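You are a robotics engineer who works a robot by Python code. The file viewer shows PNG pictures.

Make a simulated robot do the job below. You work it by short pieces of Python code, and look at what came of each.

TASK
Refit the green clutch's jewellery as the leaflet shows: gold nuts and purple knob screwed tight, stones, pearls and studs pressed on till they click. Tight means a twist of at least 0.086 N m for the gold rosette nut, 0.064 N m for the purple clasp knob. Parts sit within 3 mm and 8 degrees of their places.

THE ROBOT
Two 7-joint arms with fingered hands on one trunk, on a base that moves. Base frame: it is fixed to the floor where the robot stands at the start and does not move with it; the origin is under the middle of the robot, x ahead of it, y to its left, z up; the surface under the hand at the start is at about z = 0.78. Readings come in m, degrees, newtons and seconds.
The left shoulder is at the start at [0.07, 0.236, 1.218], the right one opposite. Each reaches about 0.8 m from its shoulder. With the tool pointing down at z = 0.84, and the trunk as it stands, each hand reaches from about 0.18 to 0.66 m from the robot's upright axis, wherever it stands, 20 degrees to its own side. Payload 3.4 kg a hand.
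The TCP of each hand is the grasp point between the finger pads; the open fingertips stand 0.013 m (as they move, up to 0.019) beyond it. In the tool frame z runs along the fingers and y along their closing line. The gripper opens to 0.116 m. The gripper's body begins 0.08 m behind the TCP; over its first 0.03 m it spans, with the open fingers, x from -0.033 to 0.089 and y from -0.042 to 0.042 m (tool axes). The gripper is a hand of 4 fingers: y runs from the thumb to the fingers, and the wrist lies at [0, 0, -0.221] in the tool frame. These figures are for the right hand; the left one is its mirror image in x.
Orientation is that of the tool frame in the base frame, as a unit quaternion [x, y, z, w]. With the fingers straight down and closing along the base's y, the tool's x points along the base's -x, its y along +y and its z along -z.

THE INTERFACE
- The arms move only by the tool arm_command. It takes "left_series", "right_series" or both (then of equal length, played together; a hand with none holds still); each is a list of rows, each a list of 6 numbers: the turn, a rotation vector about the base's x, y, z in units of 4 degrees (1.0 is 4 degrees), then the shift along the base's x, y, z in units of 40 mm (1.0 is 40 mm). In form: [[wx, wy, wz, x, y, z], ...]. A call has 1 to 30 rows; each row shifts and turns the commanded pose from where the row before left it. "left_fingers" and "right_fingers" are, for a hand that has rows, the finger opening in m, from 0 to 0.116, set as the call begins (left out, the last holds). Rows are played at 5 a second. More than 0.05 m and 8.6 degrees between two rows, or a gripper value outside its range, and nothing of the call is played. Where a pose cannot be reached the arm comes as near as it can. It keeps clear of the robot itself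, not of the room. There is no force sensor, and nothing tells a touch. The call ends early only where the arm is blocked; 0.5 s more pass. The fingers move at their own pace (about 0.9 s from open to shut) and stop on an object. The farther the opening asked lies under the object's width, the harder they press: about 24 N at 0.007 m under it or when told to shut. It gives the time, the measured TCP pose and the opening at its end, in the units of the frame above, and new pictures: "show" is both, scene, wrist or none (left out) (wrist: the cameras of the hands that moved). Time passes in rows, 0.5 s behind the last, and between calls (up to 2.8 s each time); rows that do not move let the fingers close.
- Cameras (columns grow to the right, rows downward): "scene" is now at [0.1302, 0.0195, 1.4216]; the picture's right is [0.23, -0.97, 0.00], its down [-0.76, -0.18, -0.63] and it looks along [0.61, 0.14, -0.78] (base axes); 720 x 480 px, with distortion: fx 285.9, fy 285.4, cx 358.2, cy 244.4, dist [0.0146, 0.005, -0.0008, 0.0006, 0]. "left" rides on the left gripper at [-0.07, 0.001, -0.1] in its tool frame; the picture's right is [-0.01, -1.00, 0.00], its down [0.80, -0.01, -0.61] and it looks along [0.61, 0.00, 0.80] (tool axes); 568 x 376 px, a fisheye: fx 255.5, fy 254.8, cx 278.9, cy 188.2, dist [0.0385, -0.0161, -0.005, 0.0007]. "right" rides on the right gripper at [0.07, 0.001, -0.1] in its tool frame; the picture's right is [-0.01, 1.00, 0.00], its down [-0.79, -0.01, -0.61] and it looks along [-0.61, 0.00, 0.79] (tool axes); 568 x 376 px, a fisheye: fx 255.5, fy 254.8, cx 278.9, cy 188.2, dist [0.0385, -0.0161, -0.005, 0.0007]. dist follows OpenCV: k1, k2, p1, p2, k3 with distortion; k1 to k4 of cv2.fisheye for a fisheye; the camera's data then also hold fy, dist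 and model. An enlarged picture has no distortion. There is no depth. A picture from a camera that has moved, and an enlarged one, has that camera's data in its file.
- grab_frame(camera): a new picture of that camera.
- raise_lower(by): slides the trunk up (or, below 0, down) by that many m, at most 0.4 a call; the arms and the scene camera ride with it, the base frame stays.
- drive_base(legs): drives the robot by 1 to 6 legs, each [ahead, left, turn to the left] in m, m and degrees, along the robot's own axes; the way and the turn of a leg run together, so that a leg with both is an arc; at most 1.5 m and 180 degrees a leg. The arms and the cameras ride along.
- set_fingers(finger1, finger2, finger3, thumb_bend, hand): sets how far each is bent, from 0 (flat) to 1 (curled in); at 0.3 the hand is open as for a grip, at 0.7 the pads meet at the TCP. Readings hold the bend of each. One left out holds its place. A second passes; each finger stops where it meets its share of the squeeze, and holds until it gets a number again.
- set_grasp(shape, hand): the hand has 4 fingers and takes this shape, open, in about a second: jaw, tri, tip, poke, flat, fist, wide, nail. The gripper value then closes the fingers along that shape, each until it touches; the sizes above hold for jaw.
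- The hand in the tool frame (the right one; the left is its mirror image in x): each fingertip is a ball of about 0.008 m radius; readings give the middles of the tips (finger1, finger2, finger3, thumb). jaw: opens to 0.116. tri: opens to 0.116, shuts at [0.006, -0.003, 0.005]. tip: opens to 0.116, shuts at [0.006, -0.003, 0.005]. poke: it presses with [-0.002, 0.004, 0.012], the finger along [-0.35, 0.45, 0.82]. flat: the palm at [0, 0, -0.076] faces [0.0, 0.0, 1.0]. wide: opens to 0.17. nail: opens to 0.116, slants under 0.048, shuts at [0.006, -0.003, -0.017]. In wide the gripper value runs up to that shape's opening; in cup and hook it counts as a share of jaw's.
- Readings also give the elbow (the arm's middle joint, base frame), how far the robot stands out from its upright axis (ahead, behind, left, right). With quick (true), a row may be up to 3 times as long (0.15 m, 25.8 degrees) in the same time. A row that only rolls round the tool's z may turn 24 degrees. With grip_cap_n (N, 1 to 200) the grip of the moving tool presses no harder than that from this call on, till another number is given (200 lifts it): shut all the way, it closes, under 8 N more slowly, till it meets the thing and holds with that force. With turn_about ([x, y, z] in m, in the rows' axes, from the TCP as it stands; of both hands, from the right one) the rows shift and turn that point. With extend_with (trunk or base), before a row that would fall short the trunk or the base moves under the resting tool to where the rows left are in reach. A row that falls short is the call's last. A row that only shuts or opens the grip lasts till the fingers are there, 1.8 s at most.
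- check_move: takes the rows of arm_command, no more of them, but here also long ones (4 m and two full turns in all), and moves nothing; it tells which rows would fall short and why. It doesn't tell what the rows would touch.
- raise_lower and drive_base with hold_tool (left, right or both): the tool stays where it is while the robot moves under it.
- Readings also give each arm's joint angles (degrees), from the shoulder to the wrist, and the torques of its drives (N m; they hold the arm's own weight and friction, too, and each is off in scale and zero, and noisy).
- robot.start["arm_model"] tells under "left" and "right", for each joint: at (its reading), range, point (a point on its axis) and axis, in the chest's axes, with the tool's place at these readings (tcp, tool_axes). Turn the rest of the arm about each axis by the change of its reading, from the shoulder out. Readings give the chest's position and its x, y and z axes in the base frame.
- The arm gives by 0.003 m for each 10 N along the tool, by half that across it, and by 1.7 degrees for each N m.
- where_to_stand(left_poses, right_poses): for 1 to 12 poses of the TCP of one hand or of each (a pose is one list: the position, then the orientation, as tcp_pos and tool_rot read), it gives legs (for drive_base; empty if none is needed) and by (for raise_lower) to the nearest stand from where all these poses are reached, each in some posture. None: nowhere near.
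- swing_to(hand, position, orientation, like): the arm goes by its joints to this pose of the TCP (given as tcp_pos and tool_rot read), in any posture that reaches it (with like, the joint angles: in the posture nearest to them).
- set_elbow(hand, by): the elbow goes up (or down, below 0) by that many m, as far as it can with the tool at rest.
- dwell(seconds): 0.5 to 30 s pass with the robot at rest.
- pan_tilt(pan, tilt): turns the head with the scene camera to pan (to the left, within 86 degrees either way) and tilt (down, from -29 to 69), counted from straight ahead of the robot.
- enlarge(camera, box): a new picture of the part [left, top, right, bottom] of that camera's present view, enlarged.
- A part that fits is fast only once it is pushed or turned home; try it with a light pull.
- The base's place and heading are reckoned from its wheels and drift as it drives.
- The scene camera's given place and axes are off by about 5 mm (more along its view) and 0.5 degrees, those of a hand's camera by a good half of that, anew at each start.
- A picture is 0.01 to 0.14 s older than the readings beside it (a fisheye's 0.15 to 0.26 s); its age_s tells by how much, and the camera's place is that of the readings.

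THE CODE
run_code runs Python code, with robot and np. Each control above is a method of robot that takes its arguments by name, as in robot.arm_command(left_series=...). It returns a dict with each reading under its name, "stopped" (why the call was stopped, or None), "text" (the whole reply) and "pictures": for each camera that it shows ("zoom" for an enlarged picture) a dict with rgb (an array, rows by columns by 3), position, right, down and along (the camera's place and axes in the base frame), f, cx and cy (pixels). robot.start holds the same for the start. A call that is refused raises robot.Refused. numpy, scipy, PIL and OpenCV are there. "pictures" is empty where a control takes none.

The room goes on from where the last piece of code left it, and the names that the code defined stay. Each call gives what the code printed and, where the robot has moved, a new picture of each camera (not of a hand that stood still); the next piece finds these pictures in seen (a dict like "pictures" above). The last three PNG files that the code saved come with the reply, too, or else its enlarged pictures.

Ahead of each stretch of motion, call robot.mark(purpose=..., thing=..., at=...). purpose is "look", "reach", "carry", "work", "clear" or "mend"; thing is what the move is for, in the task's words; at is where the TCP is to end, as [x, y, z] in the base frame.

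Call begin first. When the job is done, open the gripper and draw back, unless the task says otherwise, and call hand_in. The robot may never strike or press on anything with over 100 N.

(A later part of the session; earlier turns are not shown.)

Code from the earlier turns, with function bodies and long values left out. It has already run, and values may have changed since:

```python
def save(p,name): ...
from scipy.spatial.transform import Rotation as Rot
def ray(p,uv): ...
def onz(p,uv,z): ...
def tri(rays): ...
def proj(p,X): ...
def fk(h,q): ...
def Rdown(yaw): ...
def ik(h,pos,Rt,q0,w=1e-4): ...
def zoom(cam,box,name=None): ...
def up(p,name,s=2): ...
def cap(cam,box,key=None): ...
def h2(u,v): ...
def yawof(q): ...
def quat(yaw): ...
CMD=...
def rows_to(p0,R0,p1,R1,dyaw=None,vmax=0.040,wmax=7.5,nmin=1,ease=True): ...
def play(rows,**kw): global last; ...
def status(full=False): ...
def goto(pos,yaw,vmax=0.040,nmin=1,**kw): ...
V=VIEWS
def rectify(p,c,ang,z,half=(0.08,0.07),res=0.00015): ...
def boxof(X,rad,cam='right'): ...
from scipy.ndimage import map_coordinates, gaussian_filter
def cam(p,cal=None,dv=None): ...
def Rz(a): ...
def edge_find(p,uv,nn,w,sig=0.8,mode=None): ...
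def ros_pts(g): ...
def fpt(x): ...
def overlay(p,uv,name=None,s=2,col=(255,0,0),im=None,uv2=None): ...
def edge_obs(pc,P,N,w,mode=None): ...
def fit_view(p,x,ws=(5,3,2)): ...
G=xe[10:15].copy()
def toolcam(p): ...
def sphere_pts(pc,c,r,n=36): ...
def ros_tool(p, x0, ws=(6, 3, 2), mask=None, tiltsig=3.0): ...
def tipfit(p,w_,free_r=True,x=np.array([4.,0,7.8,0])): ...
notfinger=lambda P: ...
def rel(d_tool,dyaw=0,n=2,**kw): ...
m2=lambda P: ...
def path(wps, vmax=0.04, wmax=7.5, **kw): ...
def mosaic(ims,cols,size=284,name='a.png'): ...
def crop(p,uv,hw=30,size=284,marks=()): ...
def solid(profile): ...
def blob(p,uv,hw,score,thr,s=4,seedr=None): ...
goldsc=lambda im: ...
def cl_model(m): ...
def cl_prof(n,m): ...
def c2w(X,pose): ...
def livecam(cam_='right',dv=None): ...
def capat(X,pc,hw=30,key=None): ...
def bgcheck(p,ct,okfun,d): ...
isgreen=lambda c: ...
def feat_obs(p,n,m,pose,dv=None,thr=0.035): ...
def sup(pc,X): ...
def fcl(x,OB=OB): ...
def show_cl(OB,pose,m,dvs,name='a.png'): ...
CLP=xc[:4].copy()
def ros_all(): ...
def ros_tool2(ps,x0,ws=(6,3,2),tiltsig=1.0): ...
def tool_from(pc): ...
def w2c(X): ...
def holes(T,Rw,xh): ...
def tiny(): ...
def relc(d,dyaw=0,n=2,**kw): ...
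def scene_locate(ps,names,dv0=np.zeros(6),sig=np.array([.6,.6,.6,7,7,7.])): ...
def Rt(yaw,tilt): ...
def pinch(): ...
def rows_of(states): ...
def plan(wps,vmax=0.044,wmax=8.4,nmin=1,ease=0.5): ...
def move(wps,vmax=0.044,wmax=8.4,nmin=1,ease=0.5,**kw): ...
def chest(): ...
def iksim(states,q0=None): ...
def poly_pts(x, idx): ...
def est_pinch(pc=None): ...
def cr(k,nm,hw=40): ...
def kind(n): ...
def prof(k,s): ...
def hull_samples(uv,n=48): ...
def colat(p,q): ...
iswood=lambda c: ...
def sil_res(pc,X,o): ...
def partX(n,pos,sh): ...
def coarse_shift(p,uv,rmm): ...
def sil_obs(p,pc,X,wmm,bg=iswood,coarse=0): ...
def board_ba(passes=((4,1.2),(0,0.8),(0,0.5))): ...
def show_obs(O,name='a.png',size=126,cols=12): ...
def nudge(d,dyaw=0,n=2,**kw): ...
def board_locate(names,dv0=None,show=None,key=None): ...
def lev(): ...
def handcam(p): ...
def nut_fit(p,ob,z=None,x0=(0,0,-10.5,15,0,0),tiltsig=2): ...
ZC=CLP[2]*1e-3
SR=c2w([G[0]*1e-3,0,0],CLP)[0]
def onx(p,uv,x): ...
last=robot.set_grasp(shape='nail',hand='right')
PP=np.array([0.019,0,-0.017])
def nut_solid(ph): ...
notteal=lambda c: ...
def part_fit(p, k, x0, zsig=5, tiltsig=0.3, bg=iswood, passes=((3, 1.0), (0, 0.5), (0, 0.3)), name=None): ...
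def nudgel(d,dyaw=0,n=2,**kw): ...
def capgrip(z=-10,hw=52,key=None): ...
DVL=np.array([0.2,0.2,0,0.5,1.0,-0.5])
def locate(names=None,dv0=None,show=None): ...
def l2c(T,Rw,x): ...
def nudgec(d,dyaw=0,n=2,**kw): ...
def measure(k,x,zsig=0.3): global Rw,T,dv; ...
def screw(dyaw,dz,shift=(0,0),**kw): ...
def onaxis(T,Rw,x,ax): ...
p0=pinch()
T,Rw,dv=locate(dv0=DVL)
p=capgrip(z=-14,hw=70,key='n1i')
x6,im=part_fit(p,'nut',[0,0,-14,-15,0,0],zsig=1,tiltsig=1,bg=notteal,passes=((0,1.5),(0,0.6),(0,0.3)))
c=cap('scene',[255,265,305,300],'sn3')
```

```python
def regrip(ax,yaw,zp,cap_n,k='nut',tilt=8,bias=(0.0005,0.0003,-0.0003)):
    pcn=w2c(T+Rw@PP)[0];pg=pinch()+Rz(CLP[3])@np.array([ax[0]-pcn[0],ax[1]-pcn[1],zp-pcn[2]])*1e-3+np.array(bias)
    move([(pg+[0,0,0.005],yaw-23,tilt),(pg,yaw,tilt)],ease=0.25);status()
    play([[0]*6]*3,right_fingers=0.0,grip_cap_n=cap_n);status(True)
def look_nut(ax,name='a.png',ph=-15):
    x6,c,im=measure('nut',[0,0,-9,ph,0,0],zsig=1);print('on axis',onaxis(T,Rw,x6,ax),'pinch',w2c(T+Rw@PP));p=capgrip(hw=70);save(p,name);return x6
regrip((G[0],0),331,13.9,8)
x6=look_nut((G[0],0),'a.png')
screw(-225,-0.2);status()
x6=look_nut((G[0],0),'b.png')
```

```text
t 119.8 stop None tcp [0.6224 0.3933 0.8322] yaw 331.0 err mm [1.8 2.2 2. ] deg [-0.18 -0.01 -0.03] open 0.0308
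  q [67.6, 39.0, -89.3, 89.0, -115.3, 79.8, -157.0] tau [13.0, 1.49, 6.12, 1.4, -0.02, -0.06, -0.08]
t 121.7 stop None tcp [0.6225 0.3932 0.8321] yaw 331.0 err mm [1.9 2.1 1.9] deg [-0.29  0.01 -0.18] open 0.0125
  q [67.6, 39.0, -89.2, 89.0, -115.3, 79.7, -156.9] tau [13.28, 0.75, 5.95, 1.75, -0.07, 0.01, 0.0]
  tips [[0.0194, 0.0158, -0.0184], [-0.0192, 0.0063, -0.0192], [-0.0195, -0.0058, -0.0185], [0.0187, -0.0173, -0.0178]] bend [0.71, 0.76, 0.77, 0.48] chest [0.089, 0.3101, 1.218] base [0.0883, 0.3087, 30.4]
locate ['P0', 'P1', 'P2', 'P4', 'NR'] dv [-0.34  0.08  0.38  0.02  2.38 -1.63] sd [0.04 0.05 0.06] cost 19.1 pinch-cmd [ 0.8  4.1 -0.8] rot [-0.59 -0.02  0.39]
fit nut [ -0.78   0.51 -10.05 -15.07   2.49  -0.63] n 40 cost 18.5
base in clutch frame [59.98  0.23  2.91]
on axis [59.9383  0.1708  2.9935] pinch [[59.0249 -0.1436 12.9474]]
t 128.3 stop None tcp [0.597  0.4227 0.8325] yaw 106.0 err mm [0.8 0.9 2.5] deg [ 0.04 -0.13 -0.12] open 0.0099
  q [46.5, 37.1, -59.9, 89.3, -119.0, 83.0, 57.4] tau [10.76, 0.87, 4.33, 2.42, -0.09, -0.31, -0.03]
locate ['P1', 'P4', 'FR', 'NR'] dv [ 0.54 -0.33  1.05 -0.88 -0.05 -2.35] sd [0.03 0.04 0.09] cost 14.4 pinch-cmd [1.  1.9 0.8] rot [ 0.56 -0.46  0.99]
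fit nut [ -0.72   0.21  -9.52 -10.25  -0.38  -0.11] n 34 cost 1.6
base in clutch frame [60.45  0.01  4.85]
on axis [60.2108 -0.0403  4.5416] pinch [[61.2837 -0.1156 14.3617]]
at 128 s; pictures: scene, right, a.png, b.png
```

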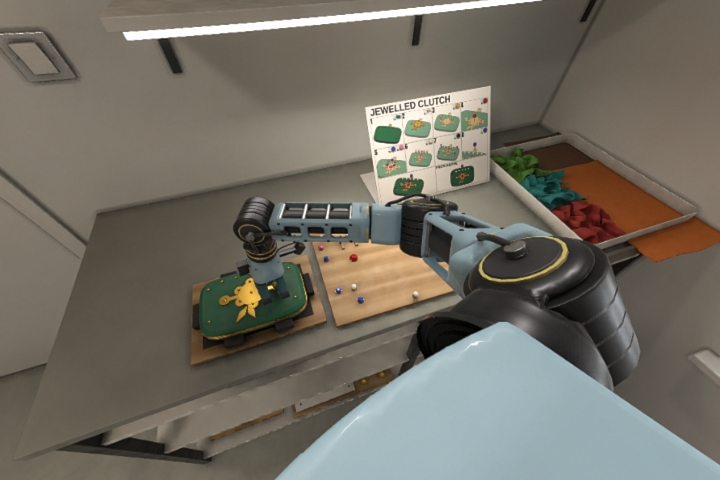

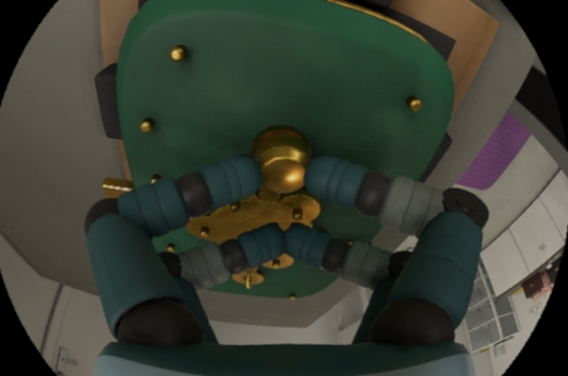

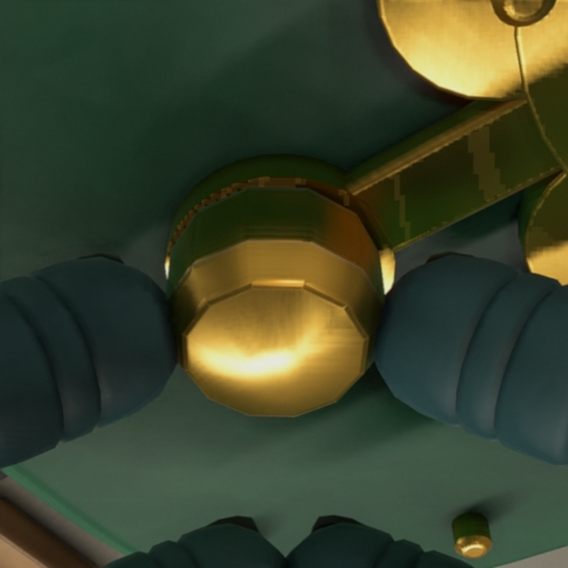

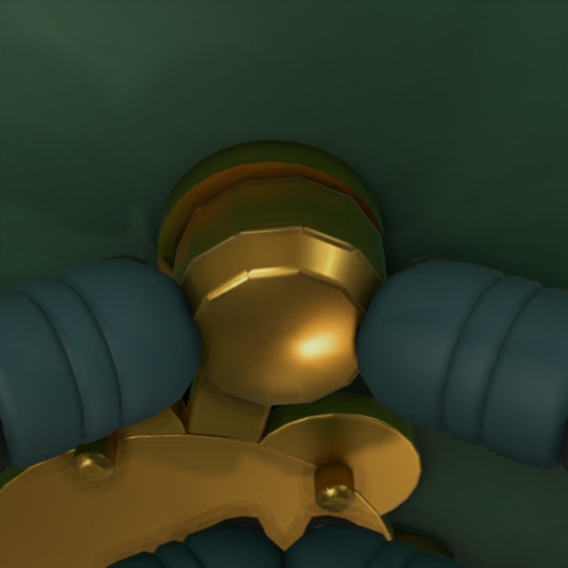

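```python
screw(-45,0);status()
x6=look_nut((G[0],0),'a.png',x6[3])
screw(-52,0);status()
x6=look_nut((G[0],0),'b.png',x6[3])
```

```text
t 130.0 stop None tcp [0.6123 0.4205 0.833 ] yaw 61.0 err mm [-0.   0.6  3. ] deg [ 0.05  0.05 -0.05] open 0.0099
  q [42.8, 35.4, -55.2, 90.8, -128.4, 84.8, 102.4] tau [10.21, 0.89, 4.28, 2.24, -0.05, -0.15, 0.0]
locate ['P0', 'P1', 'P3', 'FR', 'NR'] dv [ 0.22 -0.22  1.07 -1.18  1.07 -1.86] sd [0.03 0.04 0.13] cost 15.7 pinch-cmd [0.4 2.4 1. ] rot [ 0.12 -0.2   1.  ]
fit nut [-0.29  0.25 -9.46 -8.68 -0.35  0.15] n 34 cost 1.8
base in clutch frame [60.62 -0.22  5.15]
on axis [60.2175  0.0259  4.5442] pinch [[60.7512 -0.6209 14.6063]]
t 131.8 stop None tcp [0.6226 0.4072 0.8341] yaw 9.0 err mm [-0.4  2.5  4.1] deg [0.28 0.08 0.11] open 0.0093
  q [38.4, 31.5, -48.8, 91.0, -139.2, 92.4, 151.8] tau [9.74, 0.78, 4.29, 3.15, -0.07, -0.01, 0.0]
locate ['P1', 'P2', 'FR', 'NR'] dv [-0.23 -0.1   1.41 -0.89  2.32 -1.41] sd [0.08 0.07 0.19] cost 28.1 pinch-cmd [-0.1  3.   1.9] rot [-0.13 -0.    1.51]
fit nut [ -0.54   0.1  -10.13 -10.19  -0.02   0.42] n 35 cost 2.9
base in clutch frame [60.15 -0.59  5.35]
on axis [60.0804 -0.0149  4.5992] pinch [[60.0895 -1.1374 15.4761]]
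at 132 s; pictures: scene, right, a.png, b.png
```

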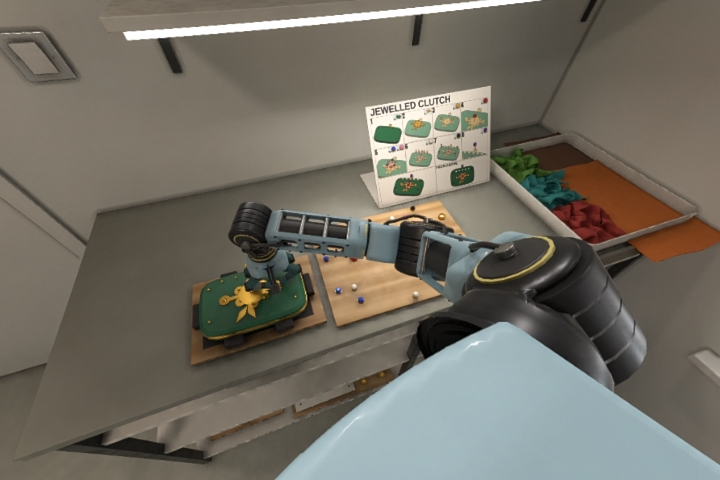

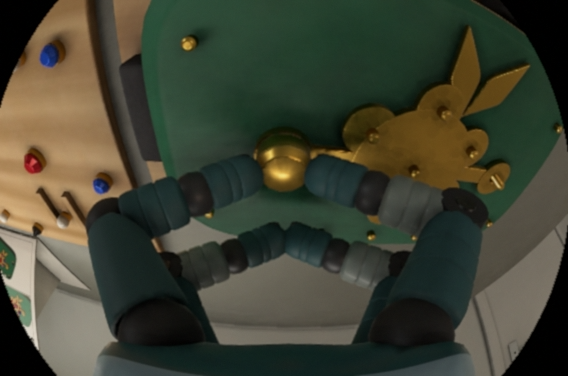

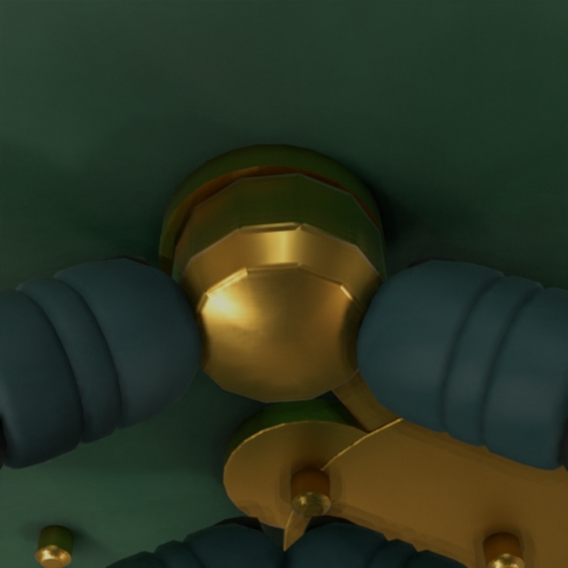

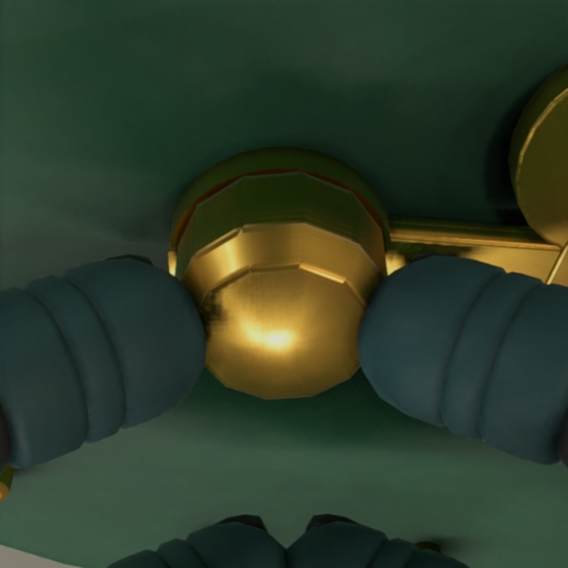

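```python
p0=pinch()
play([[0]*6],right_fingers=0.031)
move([(p0+[0,0,0.004],32,8),(p0+[0,0.0003,0.0065],190,8)],ease=0.25);status()
T,Rw,dv=locate(dv0=DVL)
p=capgrip(z=-14,hw=70,key='n1j')
x6,im=part_fit(p,'nut',[0,0,-14.5,-15,0,0],zsig=1,tiltsig=1,bg=notteal,passes=((0,1.5),(0,0.6),(0,0.3)));print(l2c(T,Rw,x6),onaxis(T,Rw,x6,(G[0],0)))
c=cap('scene',[255,265,305,300],'sn4')
mosaic([p['rgb'][100:430,130:460],c['rgb'][170:470,230:610]],2,500)
```

```text
t 138.2 stop None tcp [0.5816 0.3996 0.8395] yaw 190.0 err mm [0.4 1.6 3. ] deg [-0.11  0.16  0.12] open 0.0308
  q [55.6, 37.2, -70.3, 86.1, -109.2, 89.2, -24.9] tau [12.98, 1.17, 5.24, 1.9, 0.08, 0.1, -0.08]
locate ['P1', 'P2', 'P4', 'FR', 'NL', 'NR'] dv [ 0.45  0.32 -0.33  0.75  0.9  -1.91] sd [0.02 0.03 0.06] cost 24.3 pinch-cmd [1.9 3.5 0.2] rot [ 0.18  0.52 -0.05]
fit nut [ -0.77  -0.61 -15.75 -11.18  -0.11  -0.32] n 48 cost 5.5
[60.1098  0.0902  4.5086] [60.1218 -0.0096  4.3729]
at 138 s; pictures: scene, right, a.png
```

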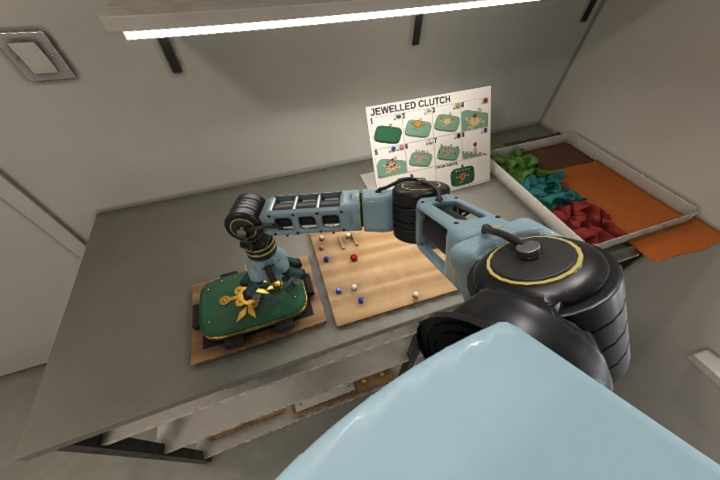

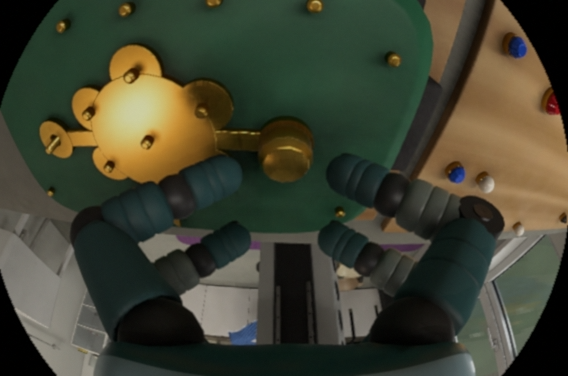

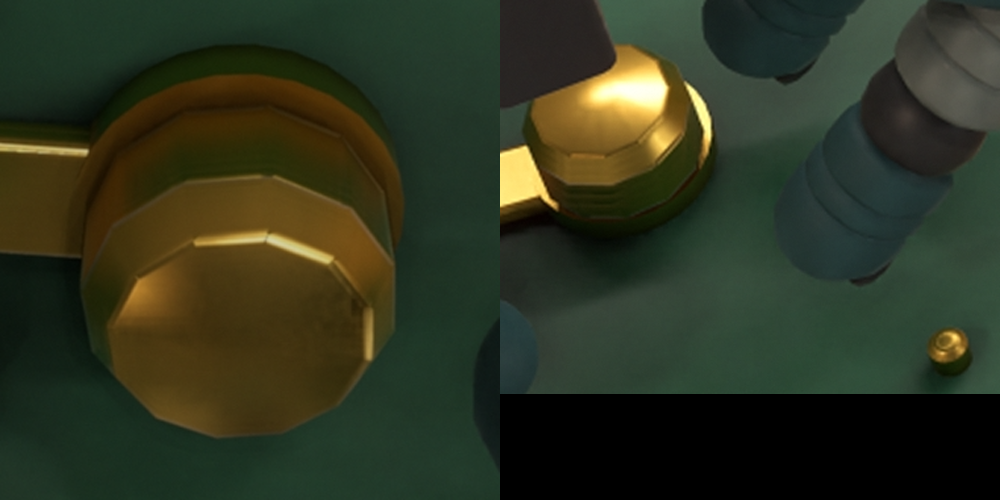

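```python
regrip((G[0],0),314,12.4,14,bias=(0.0008,-0.0003,0))
x6=look_nut((G[0],0),'a.png')
screw(-15,0);status()
x6=look_nut((G[0],0),'b.png',x6[3])
screw(-25,0);status(True)
x6=look_nut((G[0],0),'c.png',x6[3])
```

```text
t 142.1 stop None tcp [0.6181 0.3871 0.8305] yaw 314.0 err mm [1.4 1.7 1.9] deg [-0.27 -0.35  0.33] open 0.0308
  q [66.0, 38.7, -87.2, 88.5, -115.4, 82.5, -141.1] tau [13.21, 1.53, 5.41, 1.89, -0.04, 0.02, -0.09]
t 143.8 stop None tcp [0.6182 0.3869 0.8304] yaw 314.0 err mm [1.5 1.5 1.8] deg [-0.26 -0.35  0.23] open 0.0113
  q [66.0, 38.7, -87.2, 88.5, -115.4, 82.5, -141.0] tau [13.02, 0.47, 5.75, 1.56, -0.09, 0.02, -0.06]
  tips [[0.0188, 0.0168, -0.0172], [-0.0193, 0.0054, -0.0179], [-0.0186, -0.0059, -0.0178], [0.0188, -0.0157, -0.0187]] bend [0.7, 0.76, 0.76, 0.48] chest [0.0888, 0.3107, 1.2199] base [0.0883, 0.3087, 30.4]
locate ['P1', 'P2', 'P4', 'NR'] dv [-0.49  0.04  0.41 -0.28  2.15 -1.33] sd [0.04 0.06 0.06] cost 7.6 pinch-cmd [ 0.8  3.7 -0.3] rot [-0.64 -0.12  0.64]
fit nut [  0.    -0.36  -7.55 -16.01  -1.17  -0.51] n 40 cost 5.6
base in clutch frame [60.07 -0.01  4.42]
on axis [60.1512  0.0575  4.2881] pinch [[60.2245 -0.2937 11.9717]]
t 144.7 stop None tcp [0.6125 0.3828 0.8303] yaw 299.0 err mm [0.3 0.7 1.7] deg [-0.43 -0.13  0.15] open 0.0107
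  q [65.0, 38.2, -85.6, 87.7, -114.5, 84.9, -127.1] tau [11.96, 0.55, 5.64, 1.45, 0.03, 0.25, -0.05]
locate ['P1', 'P2', 'P3', 'FR'] dv [-0.31  0.22  1.32  1.07  1.98 -1.29] sd [0.08 0.06 0.23] cost 14.2 pinch-cmd [ 0.7  3.4 -0.4] rot [-0.74  0.08  1.54]
fit nut [ -0.02  -0.47  -7.76 -16.25   0.2   -0.01] n 34 cost 8.5
base in clutch frame [60.41 -0.01  4.05]
on axis [60.2486 -0.0916  4.2772] pinch [[60.4955 -0.42   11.8148]]
t 146.0 stop None tcp [0.6024 0.3802 0.8312] yaw 274.0 err mm [-1.   0.7  2.6] deg [-0.2   0.03  0.06] open 0.0107
  q [63.1, 37.8, -82.6, 86.7, -112.7, 87.5, -103.8] tau [12.4, 2.01, 6.36, 1.74, -0.08, 0.05, 0.07]
  tips [[0.0188, 0.0159, -0.0172], [-0.019, 0.0059, -0.019], [-0.0189, -0.0045, -0.0185], [0.019, -0.0151, -0.0193]] bend [0.7, 0.77, 0.77, 0.48] chest [0.0885, 0.3109, 1.2199] base [0.0883, 0.3087, 30.4]
locate ['P2', 'P3', 'P4'] dv [-0.2   0.03  1.61  1.62  2.17 -2.79] sd [0.1  0.11 0.31] cost 6.5 pinch-cmd [ 0.7  3.7 -0.5] rot [-0.5   0.12  1.64]
fit nut [  0.15  -0.47  -7.85 -15.9   -1.36   0.49] n 34 cost 5.2
base in clutch frame [60.13  0.01  3.87]
on axis [60.2009  0.0155  3.7892] pinch [[60.2254 -0.4318 11.732 ]]
at 146 s; pictures: scene, right, a.png, b.png, c.png
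```

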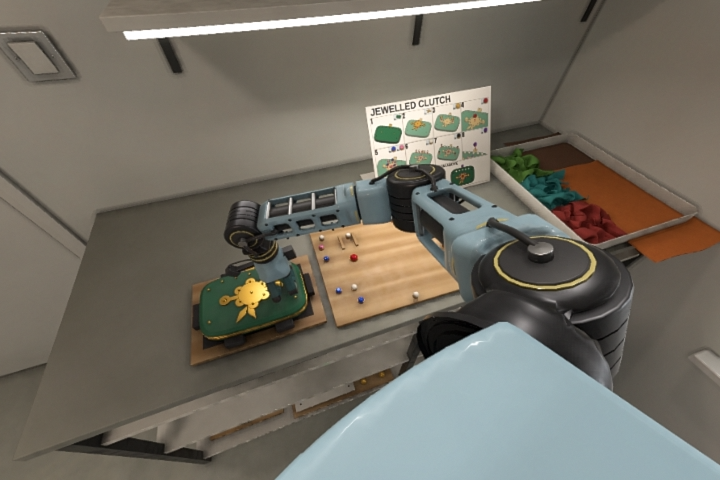

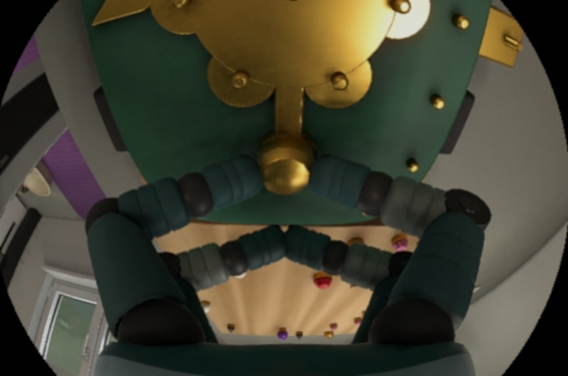

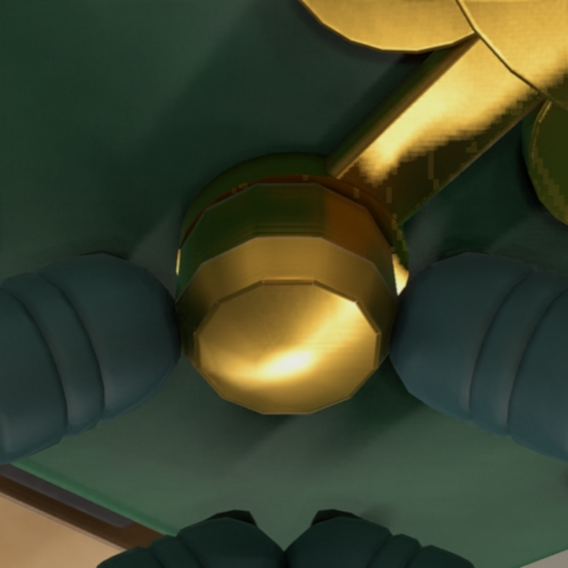

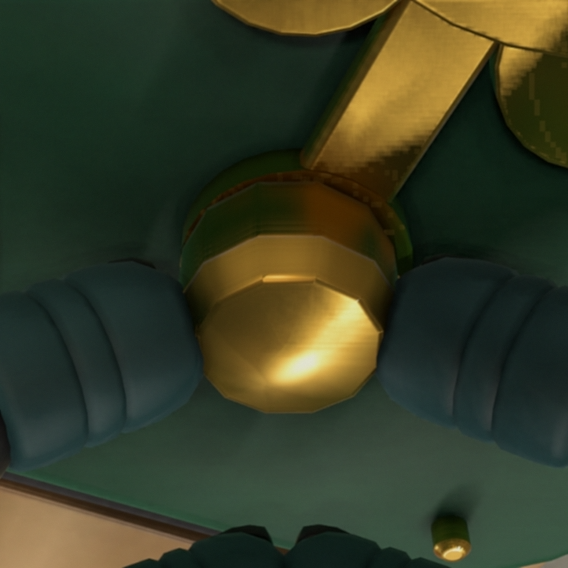

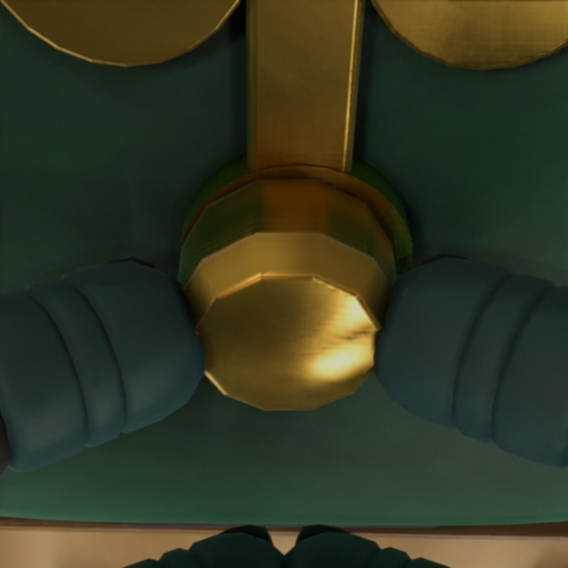

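```python
screw(-45,0);status(True)
x6=look_nut((G[0],0),'a.png',x6[3])
```

```text
t 147.7 stop None tcp [0.5888 0.3858 0.8331] yaw 229.0 err mm [0.7 1.2 4.5] deg [ 0.01 -0.06 -0.08] open 0.0106
  q [58.4, 37.0, -75.1, 85.3, -110.7, 90.0, -62.2] tau [11.13, 0.62, 4.49, 1.48, -0.09, -0.46, -0.04]
  tips [[0.0188, 0.0144, -0.019], [-0.019, 0.0059, -0.019], [-0.019, -0.0052, -0.0187], [0.0189, -0.016, -0.0181]] bend [0.71, 0.76, 0.77, 0.48] chest [0.0887, 0.3099, 1.2179] base [0.0883, 0.3087, 30.4]
locate ['P3', 'P4', 'FR'] dv [-0.1   0.13  1.84  2.44  0.8  -2.93] sd [0.05 0.1  0.38] cost 8.6 pinch-cmd [1.8 4.3 1.6] rot [-0.12  0.14  1.84]
fit nut [ -0.64   0.17  -9.98 -13.44  -0.7   -0.65] n 34 cost 7.7
base in clutch frame [60.14  0.13  3.84]
on axis [60.2369  0.0383  3.6674] pinch [[59.769   0.7228 13.8155]]
at 148 s; pictures: scene, right, a.png
```

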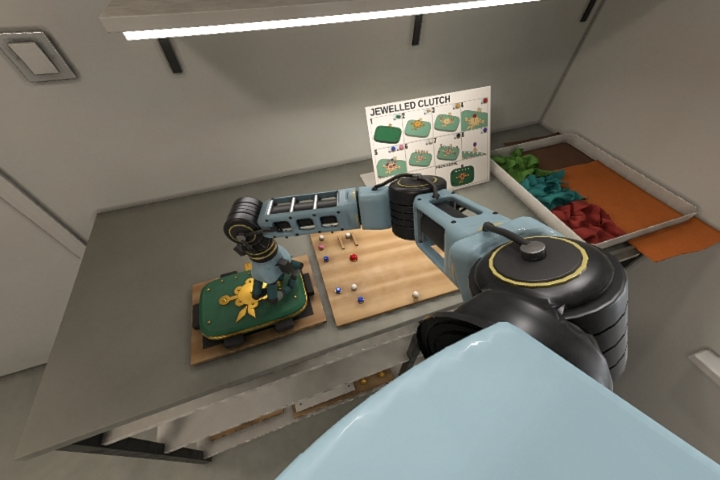

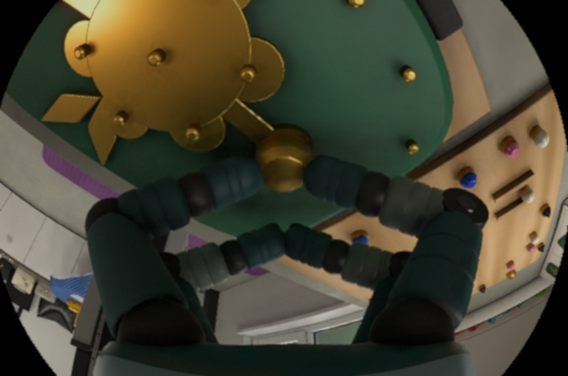

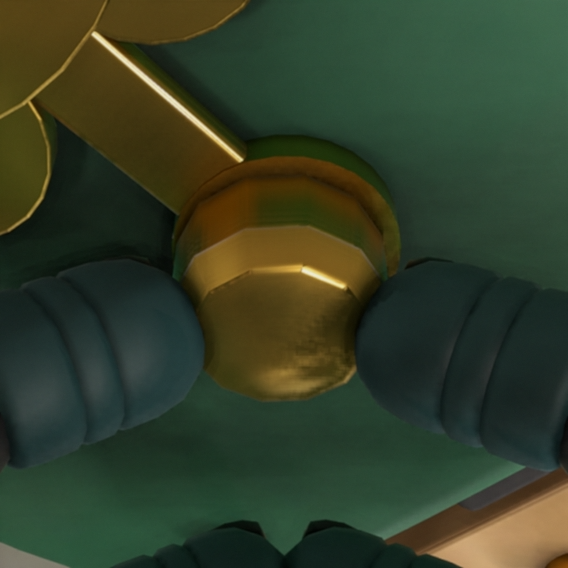

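```python
import io,contextlib
def quiet(f,*a,**k):
    with contextlib.redirect_stdout(io.StringIO()): return f(*a,**k)
def nut_phase(x0):
    p=capgrip(hw=70);best=None
    for ph in (x0[3],x0[3]+10,x0[3]+20):
        b=io.StringIO()
        with contextlib.redirect_stdout(b): x,im=part_fit(p,'nut',np.r_[x0[:3],ph,0,0],zsig=1,tiltsig=1,bg=notteal,passes=((0,0.7),(0,0.4),(0,0.3)))
        c=float(b.getvalue().split('cost')[1])
        if best is None or c<best[0]:best=(c,x,im)
    return best
def tighten(x,steps,step=-20,dz=0,stop_lag=9):
    ims=[]
    for i in range(steps):
        screw(step,dz if i==0 else 0);c,x1,im=nut_phase(x);lag=(x1[3]-x[3]+5)%30-5;x1[3]=x[3]+lag;x=x1;ims.append(im)
        print('yaw %.0f lag %.1f'%(CMD['yaw'],lag),'x',np.round(x[:4],1),'cost',c,'tau7',last['right_joint torques'][6],'open',last['right_opening'])
        if lag>stop_lag:break
    mosaic(ims,min(5,len(ims)),250);return x
x6=tighten(x6,6,dz=1.0)
```

```text
yaw 209 lag -0.4 x [ -0.7   0.4 -10.7 -13.8] cost 7.5 tau7 0.04 open 0.0102
yaw 189 lag 0.9 x [ -0.9   0.5 -11.4 -12.9] cost 6.2 tau7 0.02 open 0.0101
yaw 169 lag -2.6 x [ -1.2   0.3 -11.4 -15.5] cost 8.0 tau7 -0.01 open 0.0098
yaw 149 lag 5.7 x [ -0.9  -0.  -10.7  -9.8] cost 3.0 tau7 0.0 open 0.0098
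yaw 129 lag 0.1 x [ -0.6  -0.  -10.4  -9.7] cost 4.2 tau7 -0.04 open 0.0099
yaw 109 lag 1.4 x [ -0.4   0.1 -10.2  -8.3] cost 3.4 tau7 0.04 open 0.0099
at 155 s; pictures: scene, right, a.png
```

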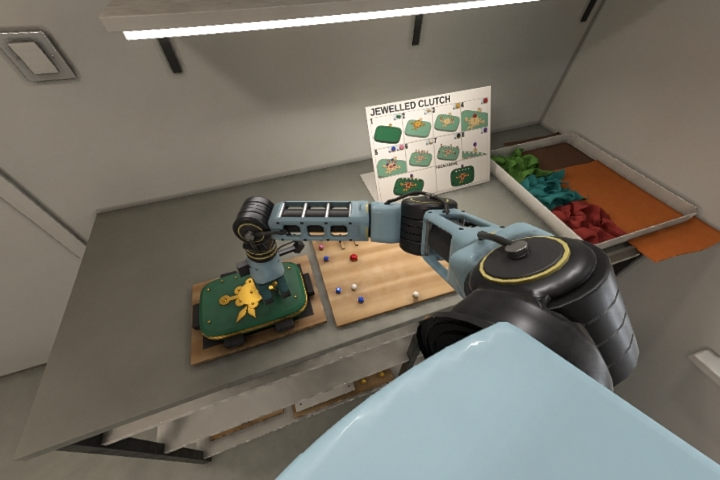

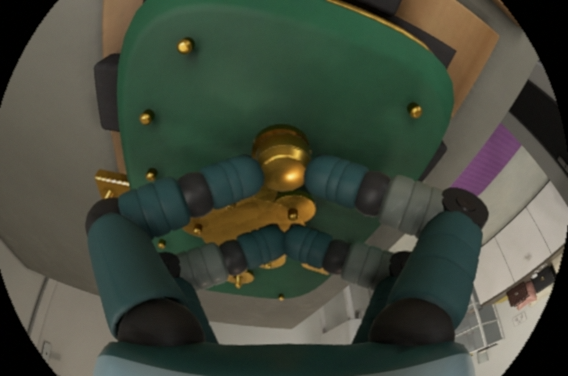

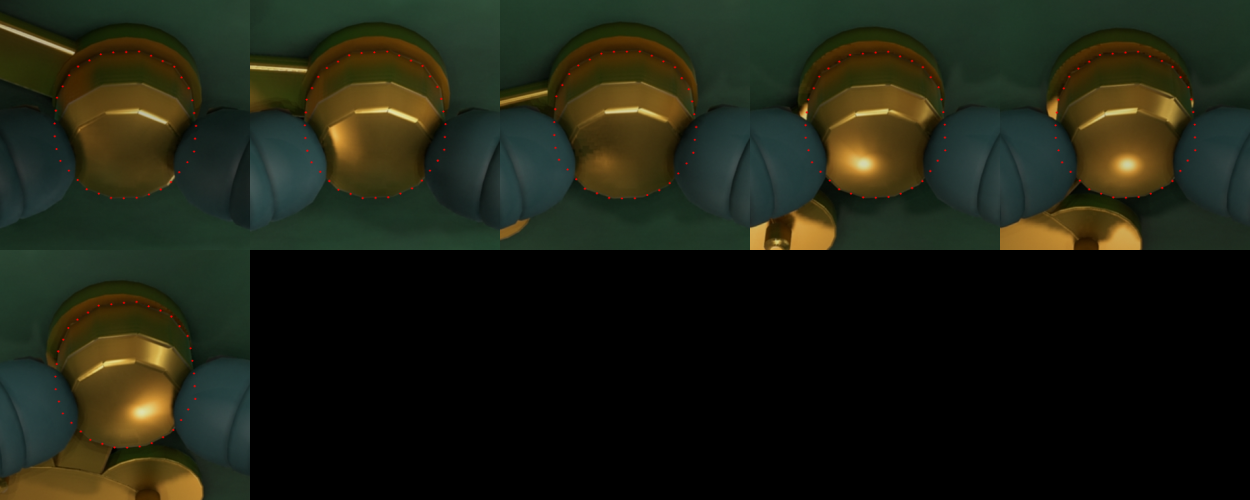

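```python
x6=tighten(x6,5,step=-21,dz=-0.5)
```

```text
yaw 88 lag 6.4 x [ -1.2   0.2 -10.5  -1.9] cost 6.1 tau7 0.03 open 0.0106
yaw 67 lag 16.2 x [ -0.8   0.  -10.2  14.3] cost 1.6 tau7 -0.09 open 0.0106
at 157 s; pictures: scene, right, a.png
```

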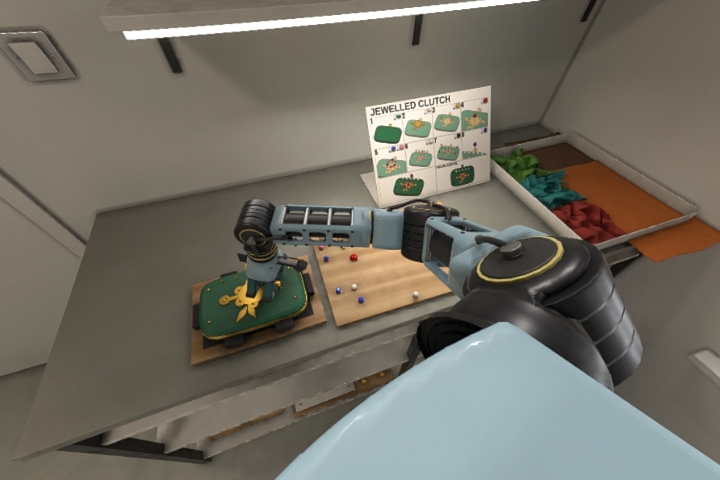

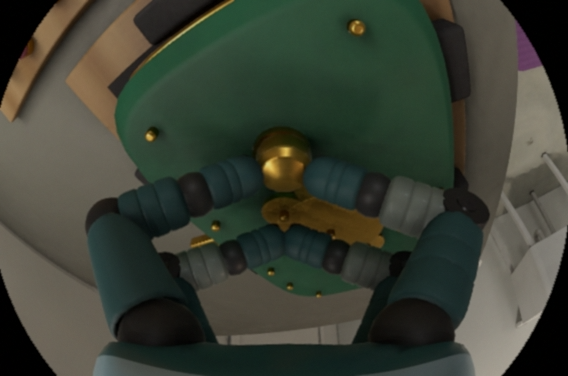

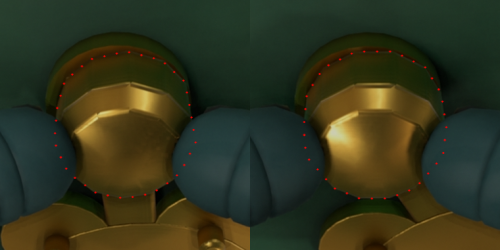

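```python
T,Rw,dv=locate(dv0=dv);pcn=w2c(T+Rw@PP)[0];print(pcn)
p0=pinch();play([[0]*6],right_fingers=0.030)
base=np.r_[SR[:2]+[-0.0008,-0.0028],ZC]
move([(base+[0,0,0.0155],90,13),(base+[0,0,0.0150],112,16),(base+[0,0,0.0112],126,16)],ease=0.25);status()
T,Rw,dv=locate(dv0=dv);p=capgrip(hw=70)
x6,im=part_fit(p,'nut',[0,0,-7.5,-15,0,0],zsig=1,tiltsig=1,bg=notteal,passes=((0,1.5),(0,0.6),(0,0.3)));print(onaxis(T,Rw,x6,(G[0],0)),w2c(T+Rw@PP));save(p,'a.png')
```

```text
locate ['P0', 'P1', 'P3', 'FR', 'NR'] dv [ 0.13 -0.39  0.63 -0.16  0.13 -2.25] sd [0.03 0.04 0.12] cost 14.8 pinch-cmd [0.7 2.7 1.6] rot [ 0.45 -0.44  0.62]
[61.1892 -0.5317 14.3774]
t 160.6 stop None tcp [0.5901 0.4214 0.8324] yaw 126.0 err mm [1.3 1.2 1.7] deg [0.15 0.31 0.06] open 0.0298
  q [46.3, 39.7, -59.3, 87.1, -108.3, 79.1, 31.9] tau [12.35, 2.14, 4.89, 3.09, 0.1, -0.06, -0.06]
locate ['P3', 'P4', 'FR', 'NR'] dv [ 0.29 -0.32  0.24  1.17  0.32 -1.95] sd [0.03 0.05 0.13] cost 28.6 pinch-cmd [ 2.3  2.7 -0.8] rot [0.42 0.05 0.31]
fit nut [ 1.93 -0.65 -4.65 -7.19  0.24  1.32] n 39 cost 24.2
[59.976   0.3439  2.9703] [[60.4649  1.4707 10.3752]]
at 161 s; pictures: scene, right, a.png
```

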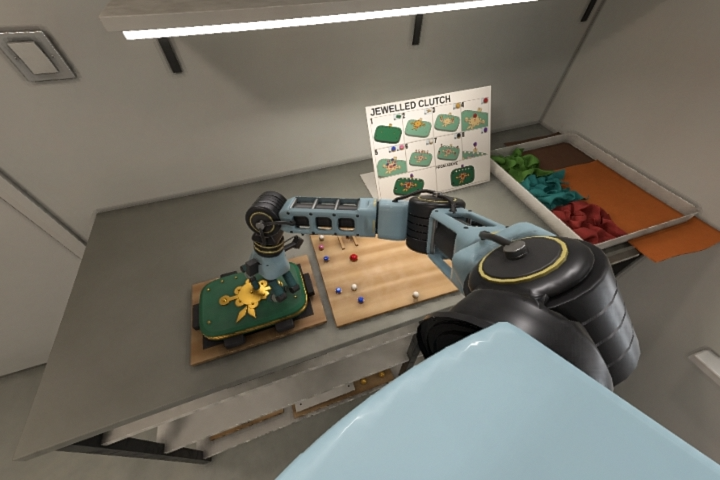

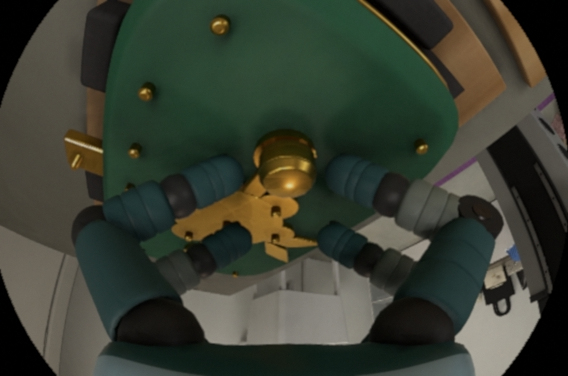

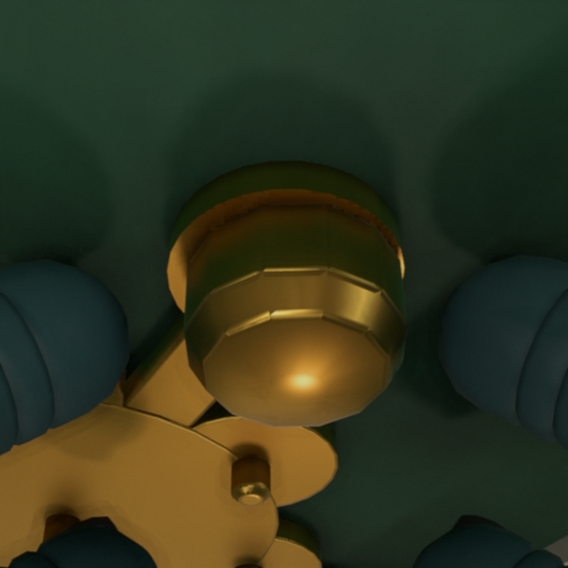

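```python
from scipy.optimize import minimize
def nut_phase(x0,p=None):
    p=p or capgrip(hw=70);ph=handcam(p);g=np.log(p['rgb'].astype(float)+15)
    gm=np.sqrt(sum(gaussian_filter(g[...,c],1.2,order=o)**2 for c in range(3) for o in((0,1),(1,0))));gm=gaussian_filter(np.minimum(gm,0.12),0.8)
    def pts(x):
        out=[]
        for r,h,lo,hi in((11.02,8.35,-62,62),(8.9,12.0,-62,62),(8.9,12.0,135,225)):
            a=np.linspace(lo,hi,50);rr=r*np.cos(np.radians(15))/np.cos(np.radians((a-x[3])%30-15))
            out.append(np.stack([x[0]+rr*np.cos(np.radians(a)),x[1]+rr*np.sin(np.radians(a)),x[2]+h+0*a],1))
        return proj(ph,np.concatenate(out)*1e-3)
    def sc(x): uv=pts(x);return -map_coordinates(gm,[uv[:,1],uv[:,0]],order=1).mean()+0.002*(x[2]-x0[2])**2
    c=sorted([(sc(x),tuple(x)) for x in [np.array([x0[0]+dx,x0[1]+dy,x0[2],f]) for dx in np.arange(-2,2.1,.25) for dy in np.arange(-1.5,1.6,.5) for f in range(0,30,6)]])[:4]
    s=min([minimize(sc,np.array(x),method='Nelder-Mead',options=dict(initial_simplex=np.array(x)+np.r_[np.zeros((1,4)),np.diag([.2,.3,.3,3])],xatol=.02,fatol=1e-5)) for _,x in c],key=lambda s:s.fun)
    uv=pts(s.x);return round(s.fun,3),np.r_[s.x,0,0],crop(p,uv.mean(0),150,380,marks=uv[::6])
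move([(pinch()+Rz(CLP[3])@np.array([-0.2,-0.9,0])*1e-3,126,16)],nmin=4,right_fingers=0.0,grip_cap_n=200);status(True)
c,x6,im=nut_phase(np.array([0,0,-6.6,-15]));print(c,x6)
x6=tighten(x6,3,step=-15,stop_lag=12);status(True)
```

```text
t 162.9 stop None tcp [0.5886 0.421  0.8328] yaw 126.0 err mm [0.7 0.7 2.1] deg [ 0.23  0.27 -0.05] open 0.0109
  q [46.2, 39.9, -59.3, 87.5, -108.3, 79.0, 32.2] tau [12.87, 2.26, 6.0, 3.3, 0.26, 0.0, -0.05]
  tips [[0.0192, 0.015, -0.0187], [-0.0197, 0.0047, -0.0197], [-0.0191, -0.0057, -0.0198], [0.0182, -0.0151, -0.0176]] bend [0.71, 0.77, 0.78, 0.48] chest [0.0905, 0.3108, 1.2186] base [0.0883, 0.3087, 30.4]
-0.105 [-0.1772  0.3982 -6.4722 16.4237  0.      0.    ]
yaw 111 lag 6.7 x [-1.6 -1.2 -7.  23.1] cost -0.064 tau7 0.01 open 0.0106
yaw 96 lag 4.0 x [-1.8 -1.5 -7.  27.1] cost -0.053 tau7 0.02 open 0.0105
yaw 81 lag 16.8 x [-1.3  0.2 -7.  43.9] cost -0.052 tau7 0.01 open 0.0101
t 165.7 stop None tcp [0.6051 0.4267 0.8363] yaw 81.0 err mm [0.2 2.3 5.6] deg [ 0.14 -0.08  0.14] open 0.0101
  q [41.1, 41.5, -55.8, 95.4, -122.3, 74.5, 81.9] tau [9.59, 2.85, 4.09, 1.0, -0.15, 0.08, 0.01]
  tips [[0.0185, 0.0144, -0.02], [-0.0197, 0.0047, -0.0197], [-0.0191, -0.0057, -0.0198], [0.019, -0.0127, -0.0196]] bend [0.72, 0.77, 0.78, 0.48] chest [0.0876, 0.3097, 1.2176] base [0.0883, 0.3087, 30.4]
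at 166 s; pictures: scene, right, a.png
```

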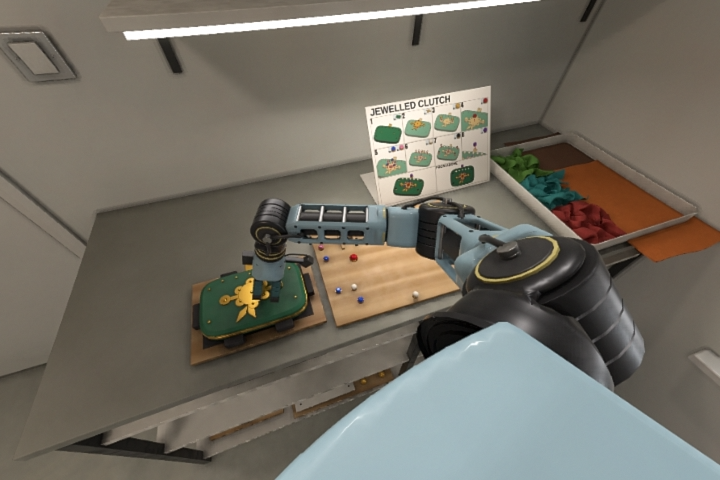

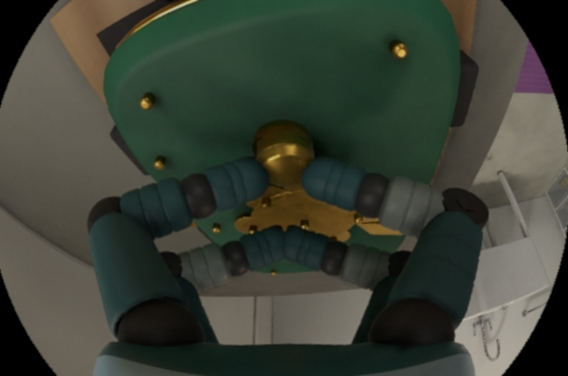

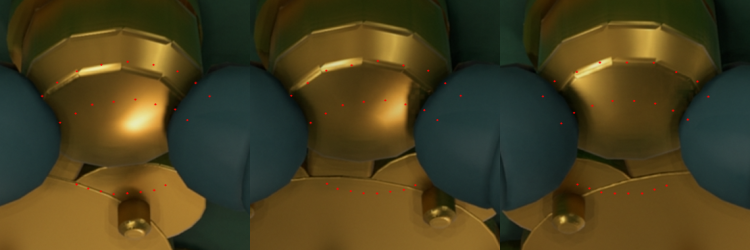

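```python
T,Rw,dv=locate(dv0=dv);pcn=w2c(T+Rw@PP)[0];print(pcn)
def nut_pred(ax,zb=3.75):
    F=np.diag([1.,-1,-1])@lev();return F@(Rw.T@(c2w(np.r_[ax,zb]*1e-3,CLP)[0]-T)-PP)*1000
xp_=nut_pred((G[0],0));print(xp_)
p=capgrip(z=-11,hw=70);c,x6,im=nut_phase(np.r_[xp_,0],p);print(c,x6);mosaic([im,p['rgb']],2,480)
```

```text
locate ['P2', 'P4', 'FR', 'NR'] dv [ 0.43 -0.32  1.11  0.02  2.   -1.92] sd [0.04 0.04 0.12] cost 12.1 pinch-cmd [2.2 3.4 3.2] rot [ 0.54 -0.39  1.36]
[59.4886  0.592  14.3756]
[  0.9303  -0.4879 -10.6141]
-0.105 [  0.6312  -0.5831 -10.6361  12.0415   0.       0.    ]
at 166 s; pictures: a.png
```

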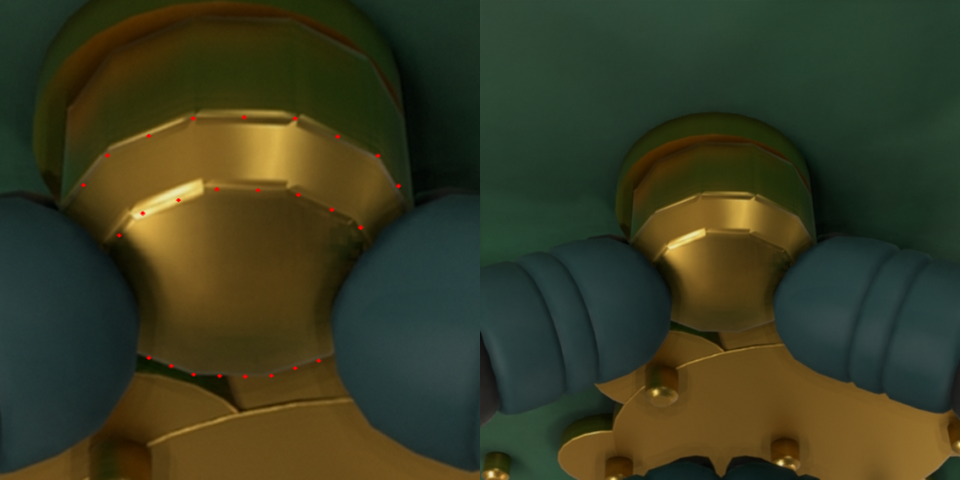

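```python
def tighten(x,steps,ax,step=-15,dz=0,stop_lag=10):
    global T,Rw,dv
    ims=[]
    for i in range(steps):
        screw(step,dz if i==0 else 0)
        try:T,Rw,dv=quiet(locate,dv0=dv);xp_=nut_pred(ax)
        except Exception as e: xp_=x[:3]
        c,x1,im=nut_phase(np.r_[xp_,0]);lag=(x1[3]-x[3]+6)%30-6;x1[3]=x[3]+lag;x=x1;ims.append(im)
        print('yaw %.0f lag %.1f'%(CMD['yaw'],lag),'x',np.round(x[:4],1),'cost',c,'tau',last['right_joint torques'],'open',last['right_opening'],'yaw give %.2f'%Rot.from_matrix(Rw@CMD['R'].T).as_rotvec(degrees=True)[2])
        if lag>stop_lag:break
    mosaic(ims,min(5,len(ims)),250);return x
x6=tighten(x6,4,(G[0],0),dz=-1.0)
```

```text
yaw 66 lag 1.9 x [  1.   -0.2 -10.3  13.9] cost -0.104 tau [8.62, 2.62, 2.81, 1.06, -0.1, 0.07, 0.1] open 0.0101 yaw give 1.40
yaw 51 lag 11.6 x [  1.9  -0.1 -10.6  25.5] cost -0.106 tau [5.77, 2.21, 3.1, 2.27, 0.32, 0.6, 0.2] open 0.0102 yaw give 1.73
at 168 s; pictures: scene, right, a.png
```

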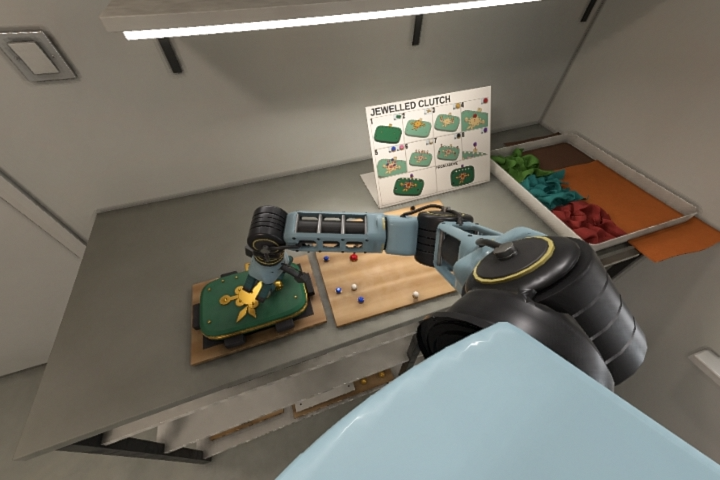

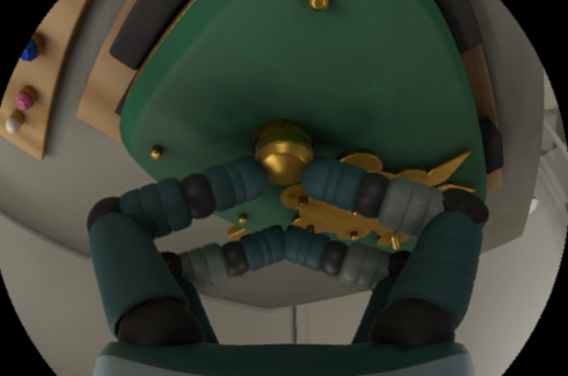

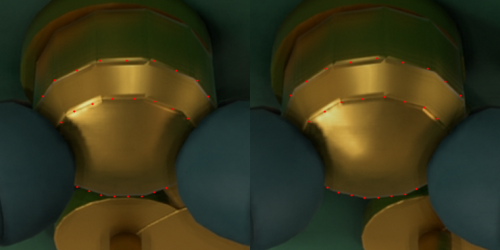

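```python
x6=tighten(x6,1,(G[0],0),step=-12)
```

```text
yaw 39 lag 9.7 x [  4.    0.  -10.7  35.3] cost -0.106 tau [4.82, 1.36, 2.06, 2.4, 1.04, 1.06, 0.11] open 0.01 yaw give 1.58
at 169 s; pictures: scene, right, a.png
```

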